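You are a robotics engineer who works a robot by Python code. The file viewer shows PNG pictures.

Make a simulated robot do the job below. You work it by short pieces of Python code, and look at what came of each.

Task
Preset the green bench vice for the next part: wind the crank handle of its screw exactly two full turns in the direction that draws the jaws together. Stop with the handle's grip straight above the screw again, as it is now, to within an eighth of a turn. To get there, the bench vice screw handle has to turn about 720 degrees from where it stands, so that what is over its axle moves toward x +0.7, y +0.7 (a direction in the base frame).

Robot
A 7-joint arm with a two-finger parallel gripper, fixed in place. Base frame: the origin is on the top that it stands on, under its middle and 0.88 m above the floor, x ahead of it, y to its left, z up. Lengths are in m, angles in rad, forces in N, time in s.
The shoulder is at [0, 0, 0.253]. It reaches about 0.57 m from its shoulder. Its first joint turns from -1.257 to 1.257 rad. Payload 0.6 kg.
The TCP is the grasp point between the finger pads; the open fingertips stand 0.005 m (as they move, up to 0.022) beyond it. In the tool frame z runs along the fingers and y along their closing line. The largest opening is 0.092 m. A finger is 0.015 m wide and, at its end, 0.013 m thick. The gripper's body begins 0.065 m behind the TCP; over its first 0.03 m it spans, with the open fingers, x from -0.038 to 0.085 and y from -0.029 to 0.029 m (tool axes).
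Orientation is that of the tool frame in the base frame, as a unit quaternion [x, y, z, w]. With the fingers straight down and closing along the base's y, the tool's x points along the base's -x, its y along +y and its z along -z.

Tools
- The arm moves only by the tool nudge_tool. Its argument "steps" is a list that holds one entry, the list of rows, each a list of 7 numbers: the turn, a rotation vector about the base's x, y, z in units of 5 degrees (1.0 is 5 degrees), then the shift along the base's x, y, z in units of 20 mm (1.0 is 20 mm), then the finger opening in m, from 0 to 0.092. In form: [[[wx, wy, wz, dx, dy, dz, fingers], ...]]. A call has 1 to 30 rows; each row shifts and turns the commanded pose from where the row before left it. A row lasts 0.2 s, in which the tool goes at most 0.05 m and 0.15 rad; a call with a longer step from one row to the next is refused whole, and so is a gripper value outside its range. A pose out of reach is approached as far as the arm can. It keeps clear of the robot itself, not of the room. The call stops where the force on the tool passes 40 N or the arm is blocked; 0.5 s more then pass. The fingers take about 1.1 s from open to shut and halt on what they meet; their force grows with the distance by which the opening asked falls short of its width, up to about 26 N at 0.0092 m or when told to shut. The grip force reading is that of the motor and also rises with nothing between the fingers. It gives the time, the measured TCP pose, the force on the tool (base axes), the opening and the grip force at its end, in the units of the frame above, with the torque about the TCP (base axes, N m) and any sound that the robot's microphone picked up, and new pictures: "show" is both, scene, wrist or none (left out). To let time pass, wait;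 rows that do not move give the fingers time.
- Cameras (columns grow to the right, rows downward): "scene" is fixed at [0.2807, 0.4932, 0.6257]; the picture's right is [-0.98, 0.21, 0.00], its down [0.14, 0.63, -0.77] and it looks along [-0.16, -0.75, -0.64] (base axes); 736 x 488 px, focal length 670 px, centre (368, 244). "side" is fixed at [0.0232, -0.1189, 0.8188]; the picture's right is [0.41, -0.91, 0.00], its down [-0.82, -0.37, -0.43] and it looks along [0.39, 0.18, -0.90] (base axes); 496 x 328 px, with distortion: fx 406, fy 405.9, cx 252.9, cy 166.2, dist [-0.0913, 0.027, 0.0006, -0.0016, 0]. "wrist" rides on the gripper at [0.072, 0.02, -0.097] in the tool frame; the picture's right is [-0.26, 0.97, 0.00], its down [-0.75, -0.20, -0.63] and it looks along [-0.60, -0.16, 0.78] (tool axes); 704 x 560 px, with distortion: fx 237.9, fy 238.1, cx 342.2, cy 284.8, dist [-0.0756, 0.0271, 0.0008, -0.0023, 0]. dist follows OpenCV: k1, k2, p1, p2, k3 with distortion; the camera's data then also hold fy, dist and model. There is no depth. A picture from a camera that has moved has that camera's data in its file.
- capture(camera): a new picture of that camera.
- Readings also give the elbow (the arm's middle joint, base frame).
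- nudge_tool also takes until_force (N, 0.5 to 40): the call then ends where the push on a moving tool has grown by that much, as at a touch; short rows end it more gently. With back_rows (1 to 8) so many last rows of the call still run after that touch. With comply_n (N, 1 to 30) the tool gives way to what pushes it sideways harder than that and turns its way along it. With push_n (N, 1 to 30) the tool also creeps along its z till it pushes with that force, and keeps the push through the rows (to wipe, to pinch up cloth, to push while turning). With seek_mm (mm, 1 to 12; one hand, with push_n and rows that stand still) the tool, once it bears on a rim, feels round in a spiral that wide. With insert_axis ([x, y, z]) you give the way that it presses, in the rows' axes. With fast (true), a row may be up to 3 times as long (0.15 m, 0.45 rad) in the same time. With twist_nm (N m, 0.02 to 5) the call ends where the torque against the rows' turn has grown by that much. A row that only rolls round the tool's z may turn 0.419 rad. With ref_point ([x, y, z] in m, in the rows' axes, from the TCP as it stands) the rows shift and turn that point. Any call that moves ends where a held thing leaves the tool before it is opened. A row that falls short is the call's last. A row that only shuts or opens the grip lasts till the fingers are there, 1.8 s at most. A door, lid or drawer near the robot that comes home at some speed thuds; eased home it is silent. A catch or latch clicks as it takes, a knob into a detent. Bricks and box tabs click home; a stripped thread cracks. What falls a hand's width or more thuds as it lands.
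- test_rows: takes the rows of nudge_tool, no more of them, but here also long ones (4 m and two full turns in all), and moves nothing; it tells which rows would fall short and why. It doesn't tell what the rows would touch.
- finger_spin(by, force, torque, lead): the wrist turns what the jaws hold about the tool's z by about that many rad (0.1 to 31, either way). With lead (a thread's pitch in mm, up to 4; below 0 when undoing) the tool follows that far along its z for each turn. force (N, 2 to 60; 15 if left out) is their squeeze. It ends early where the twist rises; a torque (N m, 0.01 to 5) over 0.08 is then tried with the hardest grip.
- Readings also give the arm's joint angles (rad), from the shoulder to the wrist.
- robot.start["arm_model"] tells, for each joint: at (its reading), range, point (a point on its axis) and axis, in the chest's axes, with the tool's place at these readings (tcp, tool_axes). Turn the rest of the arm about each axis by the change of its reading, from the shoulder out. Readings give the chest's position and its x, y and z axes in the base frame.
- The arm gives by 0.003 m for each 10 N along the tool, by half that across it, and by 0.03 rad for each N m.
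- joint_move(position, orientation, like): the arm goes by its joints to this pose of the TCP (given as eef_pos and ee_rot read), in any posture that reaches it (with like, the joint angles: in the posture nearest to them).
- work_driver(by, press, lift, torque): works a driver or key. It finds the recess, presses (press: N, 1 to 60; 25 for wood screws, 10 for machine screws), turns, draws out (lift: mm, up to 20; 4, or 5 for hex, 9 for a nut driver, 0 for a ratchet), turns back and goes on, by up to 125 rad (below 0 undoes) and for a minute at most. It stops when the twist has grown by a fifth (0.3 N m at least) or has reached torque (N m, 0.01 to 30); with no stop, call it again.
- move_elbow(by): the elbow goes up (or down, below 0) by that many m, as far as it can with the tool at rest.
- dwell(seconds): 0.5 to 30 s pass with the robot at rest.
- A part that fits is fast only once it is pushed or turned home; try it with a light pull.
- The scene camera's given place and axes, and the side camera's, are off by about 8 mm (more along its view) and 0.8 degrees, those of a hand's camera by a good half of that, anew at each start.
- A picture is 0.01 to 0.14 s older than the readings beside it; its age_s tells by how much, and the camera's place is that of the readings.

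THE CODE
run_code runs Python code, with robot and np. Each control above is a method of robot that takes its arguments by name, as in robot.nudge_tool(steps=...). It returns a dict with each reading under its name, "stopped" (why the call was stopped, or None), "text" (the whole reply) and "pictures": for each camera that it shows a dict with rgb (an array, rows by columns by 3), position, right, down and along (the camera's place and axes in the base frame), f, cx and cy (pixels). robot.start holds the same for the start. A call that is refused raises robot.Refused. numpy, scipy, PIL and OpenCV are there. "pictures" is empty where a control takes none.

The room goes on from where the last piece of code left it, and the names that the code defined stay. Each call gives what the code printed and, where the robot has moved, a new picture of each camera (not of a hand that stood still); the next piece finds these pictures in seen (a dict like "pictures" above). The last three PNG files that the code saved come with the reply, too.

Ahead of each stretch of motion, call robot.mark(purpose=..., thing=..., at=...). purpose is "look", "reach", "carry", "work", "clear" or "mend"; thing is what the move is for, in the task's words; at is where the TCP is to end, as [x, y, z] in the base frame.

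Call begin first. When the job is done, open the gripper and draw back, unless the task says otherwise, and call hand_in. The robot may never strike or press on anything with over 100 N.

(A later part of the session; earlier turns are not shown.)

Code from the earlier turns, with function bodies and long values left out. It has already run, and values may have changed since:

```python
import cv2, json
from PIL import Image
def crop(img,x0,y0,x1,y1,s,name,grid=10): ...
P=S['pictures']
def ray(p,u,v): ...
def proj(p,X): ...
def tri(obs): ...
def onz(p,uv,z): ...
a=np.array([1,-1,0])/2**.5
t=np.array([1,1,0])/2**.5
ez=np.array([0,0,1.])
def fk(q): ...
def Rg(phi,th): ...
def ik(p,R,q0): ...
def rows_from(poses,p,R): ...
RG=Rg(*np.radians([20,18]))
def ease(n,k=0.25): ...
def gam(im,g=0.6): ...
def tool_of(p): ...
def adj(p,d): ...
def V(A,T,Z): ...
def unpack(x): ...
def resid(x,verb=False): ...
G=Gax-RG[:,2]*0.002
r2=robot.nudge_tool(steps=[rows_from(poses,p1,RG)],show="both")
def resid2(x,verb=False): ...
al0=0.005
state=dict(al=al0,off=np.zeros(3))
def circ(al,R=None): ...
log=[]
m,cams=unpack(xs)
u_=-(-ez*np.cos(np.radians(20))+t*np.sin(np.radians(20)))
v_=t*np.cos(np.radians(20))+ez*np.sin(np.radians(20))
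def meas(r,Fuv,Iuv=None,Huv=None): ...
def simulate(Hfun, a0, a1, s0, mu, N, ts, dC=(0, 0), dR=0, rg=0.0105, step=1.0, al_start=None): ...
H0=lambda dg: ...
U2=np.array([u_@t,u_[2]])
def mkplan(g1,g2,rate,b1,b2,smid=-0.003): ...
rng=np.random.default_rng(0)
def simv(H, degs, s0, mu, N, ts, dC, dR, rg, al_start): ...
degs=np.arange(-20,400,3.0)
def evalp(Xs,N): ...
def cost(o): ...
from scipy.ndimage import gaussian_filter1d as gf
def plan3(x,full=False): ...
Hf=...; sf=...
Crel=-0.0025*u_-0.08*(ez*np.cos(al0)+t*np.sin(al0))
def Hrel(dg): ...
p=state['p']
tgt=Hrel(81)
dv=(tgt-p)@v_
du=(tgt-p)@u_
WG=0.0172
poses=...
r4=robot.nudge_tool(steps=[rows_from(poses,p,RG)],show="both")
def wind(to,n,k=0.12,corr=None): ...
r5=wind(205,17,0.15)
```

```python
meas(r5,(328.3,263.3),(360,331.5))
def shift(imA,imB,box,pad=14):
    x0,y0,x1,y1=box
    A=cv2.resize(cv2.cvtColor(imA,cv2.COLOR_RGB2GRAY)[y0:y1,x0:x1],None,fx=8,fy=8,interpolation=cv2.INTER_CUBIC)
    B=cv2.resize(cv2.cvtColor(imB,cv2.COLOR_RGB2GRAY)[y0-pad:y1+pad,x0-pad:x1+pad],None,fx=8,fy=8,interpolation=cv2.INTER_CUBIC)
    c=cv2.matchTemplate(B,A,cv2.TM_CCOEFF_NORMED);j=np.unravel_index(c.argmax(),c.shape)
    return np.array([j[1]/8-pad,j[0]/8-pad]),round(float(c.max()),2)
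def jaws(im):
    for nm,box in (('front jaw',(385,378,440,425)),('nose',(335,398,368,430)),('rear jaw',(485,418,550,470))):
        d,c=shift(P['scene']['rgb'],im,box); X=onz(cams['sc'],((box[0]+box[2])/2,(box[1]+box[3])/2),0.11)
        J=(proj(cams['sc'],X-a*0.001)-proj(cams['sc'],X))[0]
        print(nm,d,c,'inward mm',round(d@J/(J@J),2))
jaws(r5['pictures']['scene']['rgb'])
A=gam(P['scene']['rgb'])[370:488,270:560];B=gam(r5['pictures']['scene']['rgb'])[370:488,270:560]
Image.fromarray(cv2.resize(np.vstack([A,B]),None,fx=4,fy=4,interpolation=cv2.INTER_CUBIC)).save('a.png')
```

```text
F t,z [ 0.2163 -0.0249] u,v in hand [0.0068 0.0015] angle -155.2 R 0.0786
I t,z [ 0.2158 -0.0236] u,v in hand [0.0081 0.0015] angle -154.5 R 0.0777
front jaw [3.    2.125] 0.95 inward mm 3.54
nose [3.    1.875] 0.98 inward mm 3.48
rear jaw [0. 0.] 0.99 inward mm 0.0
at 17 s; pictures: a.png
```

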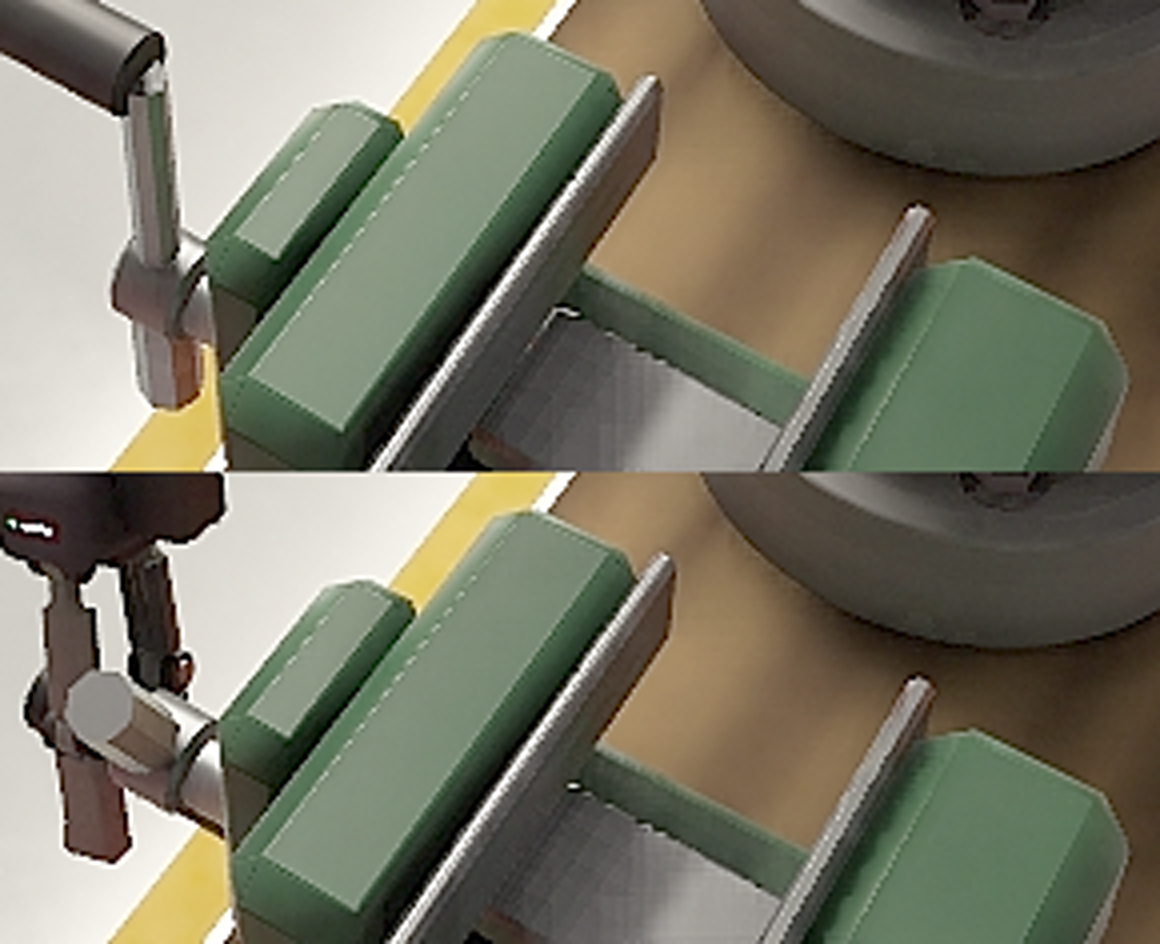

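```python
r6=wind(385,24,0.1,corr=t*0.0004+ez*0.0003)
jaws(r6['pictures']['scene']['rgb'])
```

```text
time_s: 22.5
eef_pos: [0.3104, 0.0852, 0.1307]
ee_rot: [0.91, -0.347, -0.078, -0.215]
force: [-3.9, -1.2, -1.1]
wrist_torque: [-0.09, 0.14, -0.01]
width: 0.0219
grip_force: 11.6
joint angles: [0.456, 0.824, 0.747, 1.471, 0.108, 0.942, -2.409]
elbow: [0.1424, -0.051, 0.3684]
joints allow a turn about the tool's z of: [6.109, -1.396]
chest position: [0.0005, 0.0003, 0.2526]
chest axes: [[1.0, 0.0, 0.0], [0.0, 1.0, 0.0], [0.0, 0.0, 1.0]] None
F rad,tan,ax [-2.5 -2.8 -1.9] err [-0.     -0.0007 -0.0004] Ta -0.163 s plan -0.0107
front jaw [6.    3.375] 0.94 inward mm 6.69
nose [5.875 3.   ] 0.98 inward mm 6.5
rear jaw [ 0.125 -0.125] 0.91 inward mm 0.05
at 22 s; pictures: scene, wrist, side, a.png
```

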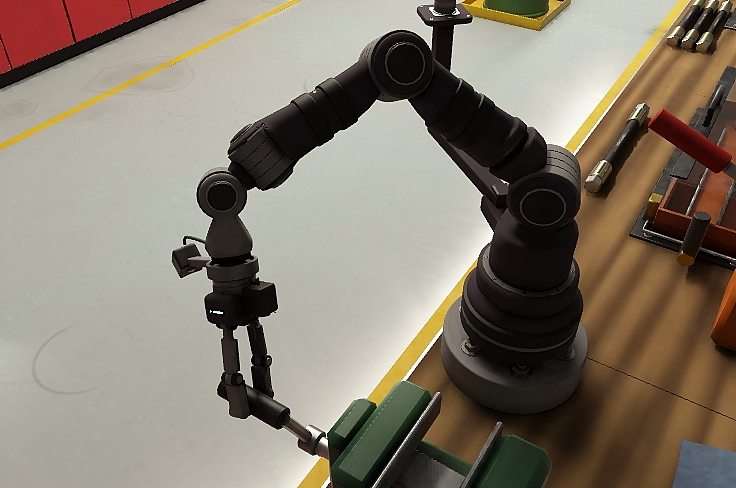

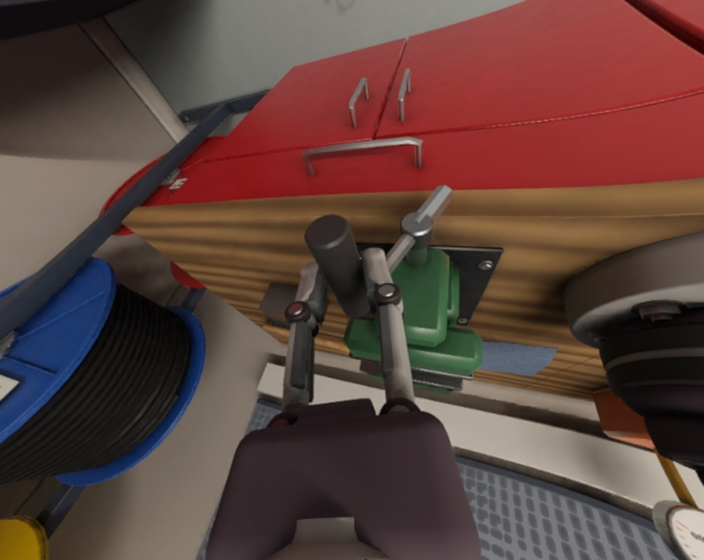

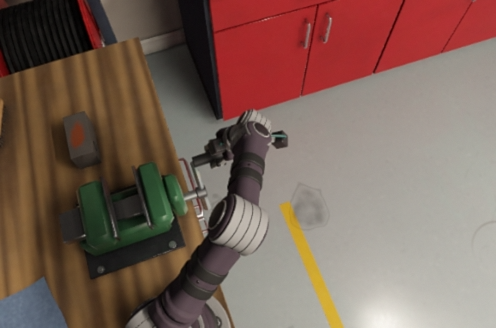

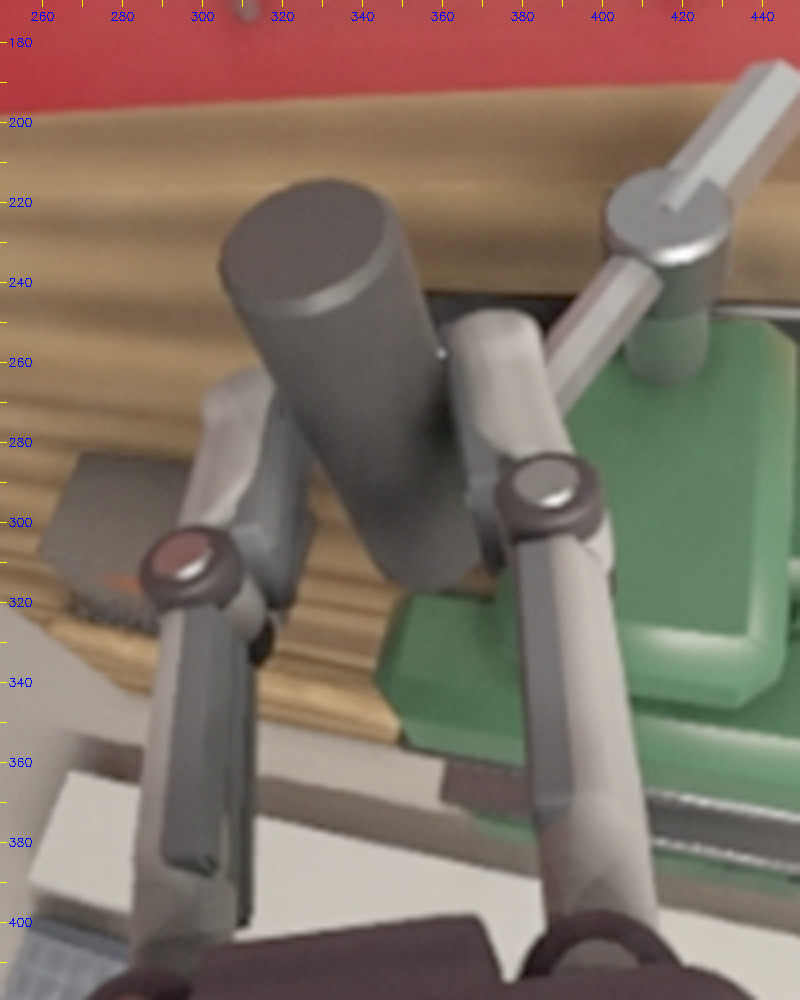

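```python
meas(r6,(327,231.5),(356,305.5),(416.5,223.5))
r7=wind(565,24,0.1)
jaws(r7['pictures']['scene']['rgb'])
```

```text
F t,z [0.2856 0.1167] u,v in hand [-0.0152  0.0008] angle 27.3 R 0.0791
I t,z [0.2854 0.1188] u,v in hand [-0.0131  0.0012] angle 26.5 R 0.0809
H t,z [0.251  0.0445] u,v in hand [-0.0711 -0.0565] angle 138.7 R 0.0025
time_s: 27.8
eef_pos: [0.2671, 0.0405, -0.0311]
ee_rot: [0.909, -0.346, -0.077, -0.217]
force: [1.7, 4.3, 0.8]
wrist_torque: [-0.07, 0.08, 0.02]
width: 0.0208
grip_force: 9.5
joint angles: [0.518, 1.257, 0.457, 1.63, -0.007, 0.438, -2.745]
elbow: [0.1676, -0.0849, 0.2912]
joints allow a turn about the tool's z of: [6.283, -1.047]
chest position: [0.0005, 0.0003, 0.2526]
chest axes: [[1.0, 0.0, 0.0], [0.0, 1.0, 0.0], [0.0, 0.0, 1.0]] None
F rad,tan,ax [-2.5 -3.5 -1.8] err [-0.0015 -0.0004  0.0006] Ta -0.106 s plan 0.0047
front jaw [8.875 4.875] 0.92 inward mm 9.84
nose [8.75 4.25] 0.96 inward mm 9.58
rear jaw [0. 0.] 0.99 inward mm 0.0
at 28 s; pictures: scene, wrist, side, a.png
```

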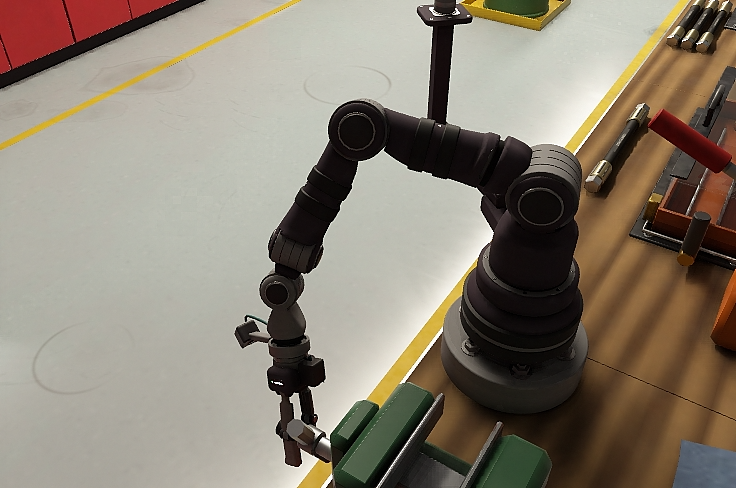

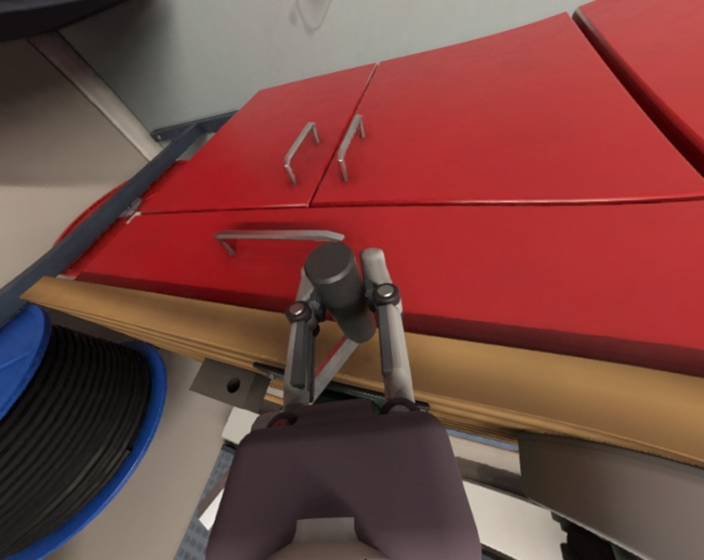

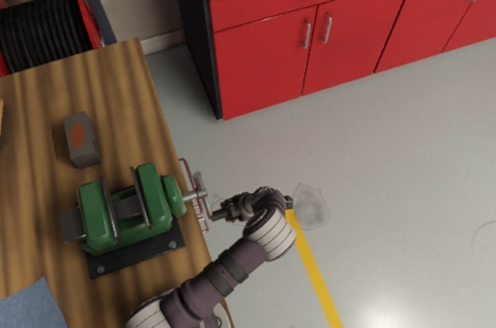

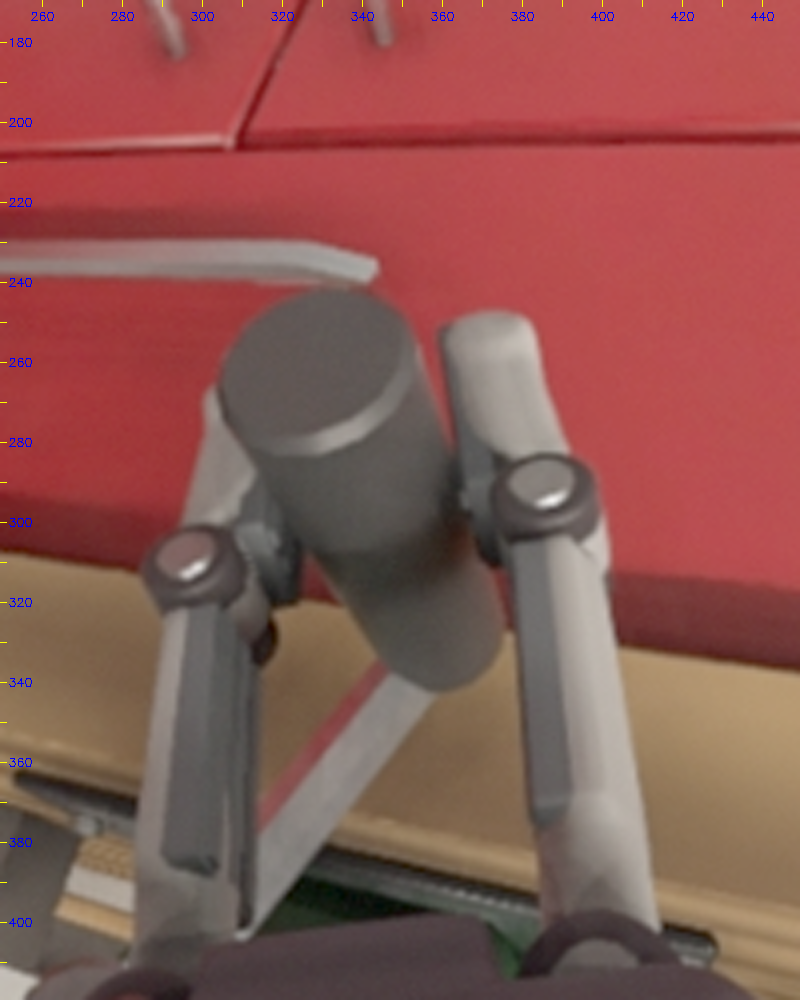

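```python
r8=wind(720.3,22,0.14)
jaws(r8['pictures']['scene']['rgb'])
for nm,box in (('crank bar and grip end',(292,376,314,425)),('stub',(300,452,322,474))):
    print(nm,shift(P['scene']['rgb'],r8['pictures']['scene']['rgb'],box,pad=12))
```

```text
time_s: 32.5
eef_pos: [0.2858, 0.0592, 0.1368]
ee_rot: [0.91, -0.347, -0.078, -0.214]
force: [-4.7, -0.9, -0.7]
wrist_torque: [-0.07, 0.14, 0.03]
width: 0.0215
grip_force: 11.1
joint angles: [0.574, 0.674, 0.661, 1.663, -0.112, 0.918, -2.351]
elbow: [0.1185, -0.0633, 0.3894]
joints allow a turn about the tool's z of: [6.109, -1.047]
chest position: [0.0005, 0.0003, 0.2526]
chest axes: [[1.0, 0.0, 0.0], [0.0, 1.0, 0.0], [0.0, 0.0, 1.0]] None
F rad,tan,ax [-0.7 -4.  -2.7] err [-0.0003 -0.0023  0.0006] Ta -0.148 s plan -0.0108
front jaw [11.    6.75] 0.9 inward mm 12.51
nose [10.875  5.875] 0.95 inward mm 12.19
rear jaw [0. 0.] 0.95 inward mm 0.0
crank bar and grip end (array([ 1.   , -1.625]), 0.96)
stub (array([-0.5 ,  0.75]), 0.97)
at 33 s; pictures: scene, wrist, side, a.png
```

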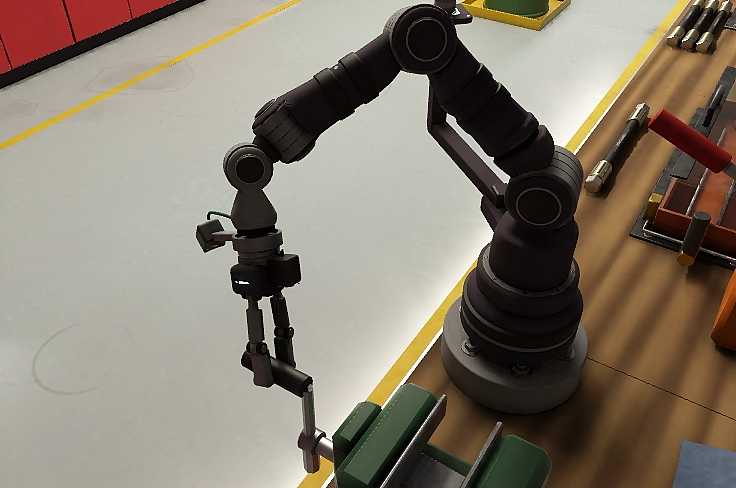

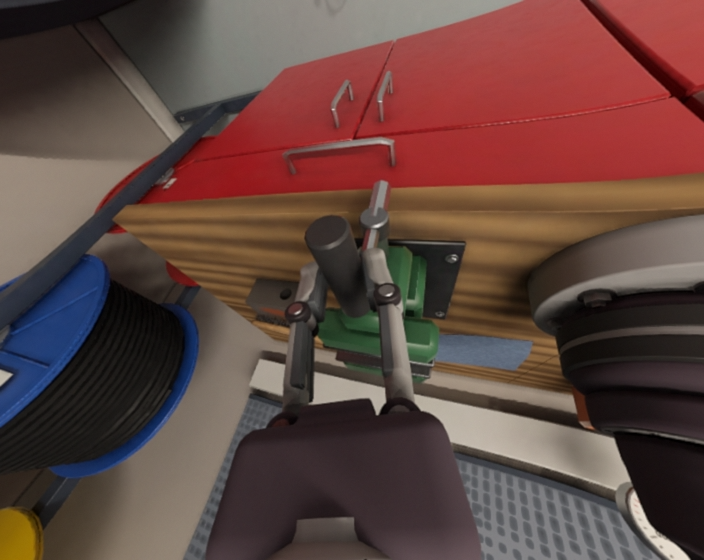

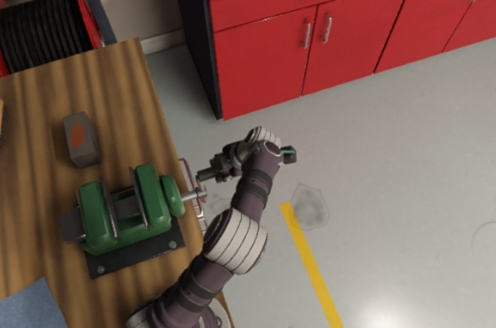

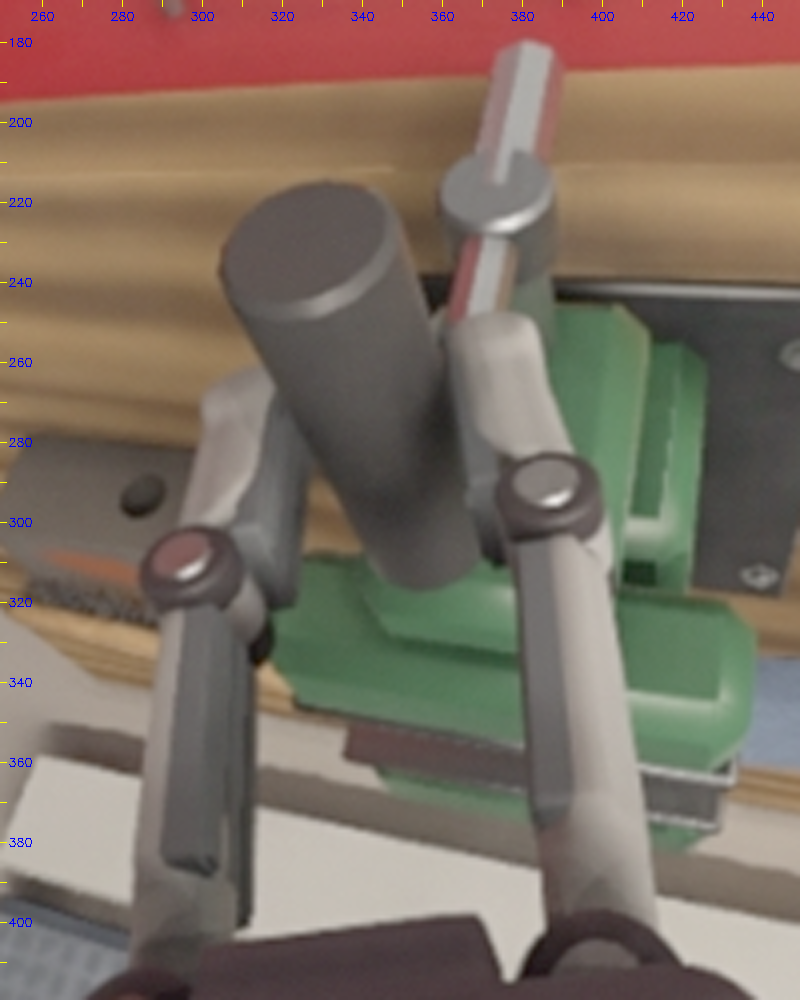

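```python
p=state['p']; back=-RG[:,2]*0.10
poses=[(p,RG,0.05)]+[(p+back*u,RG,0.05+0.03*u) for u in ease(8,0.35)]
robot.mark(purpose="clear",thing="bench vice screw handle",at=(G+p+back).tolist())
r9=robot.nudge_tool(steps=[rows_from(poses,p,RG)],show="both")
print(r9['text'])
im=robot.capture(camera='scene')['pictures']['scene']['rgb']
jaws(im)
d,c=shift(P['scene']['rgb'],im,(235,342,314,402),pad=12)
X=V(0.15,m['th'],m['zh']+0.08);J=(proj(cams['sc'],X+t*0.08*np.radians(1))-proj(cams['sc'],X))[0]
print('grip shift px',d,c,'deg from start',round(d@J/(J@J),1))
```

```text
time_s: 35.8
eef_pos: [0.2848, 0.0159, 0.2275]
ee_rot: [0.91, -0.347, -0.074, -0.216]
force: [0.5, -0.7, 0.1]
wrist_torque: [-0.04, 0.03, -0.01]
width: 0.0835
grip_force: 0.1
joint angles: [0.798, 0.574, 0.817, 1.367, -0.264, 1.367, -2.218]
elbow: [0.094, -0.0726, 0.404]
joints allow a turn about the tool's z of: [6.283, -1.745]
chest position: [0.0005, 0.0003, 0.2526]
chest axes: [[1.0, 0.0, 0.0], [0.0, 1.0, 0.0], [0.0, 0.0, 1.0]]
front jaw [11.    6.75] 0.9 inward mm 12.51
nose [11.    5.75] 0.95 inward mm 12.24
rear jaw [0. 0.] 0.98 inward mm 0.0
grip shift px [ 0.75  -0.875] 0.99 deg from start -0.9
at 36 s; pictures: scene, wrist, side
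```

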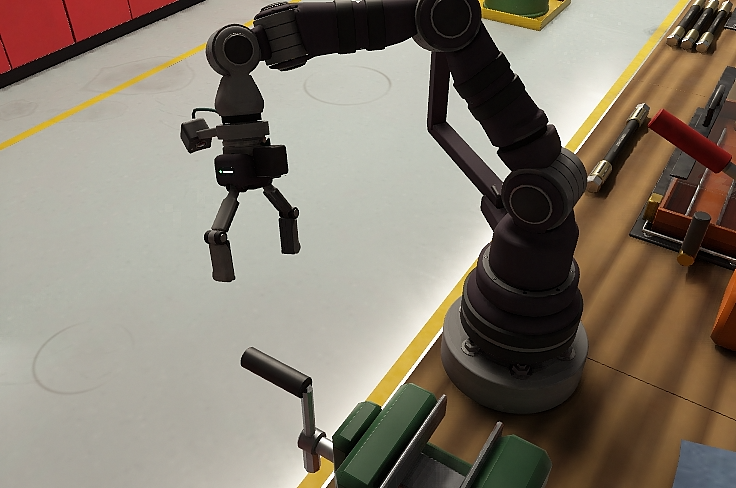

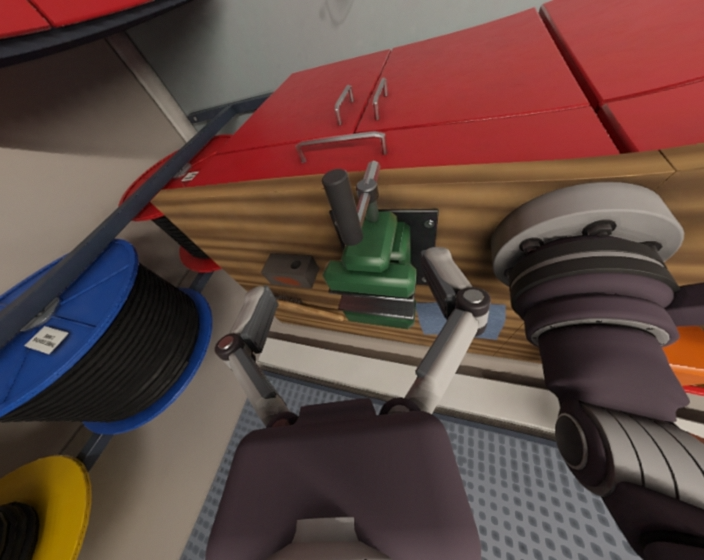

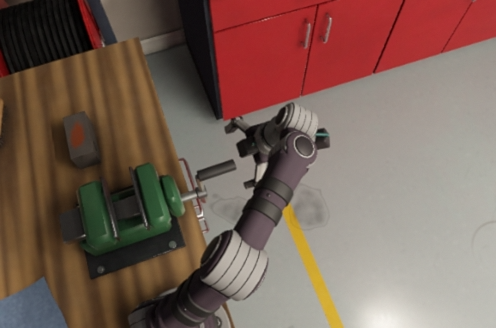

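Request:
hand_in()

```text
Handed in.
```

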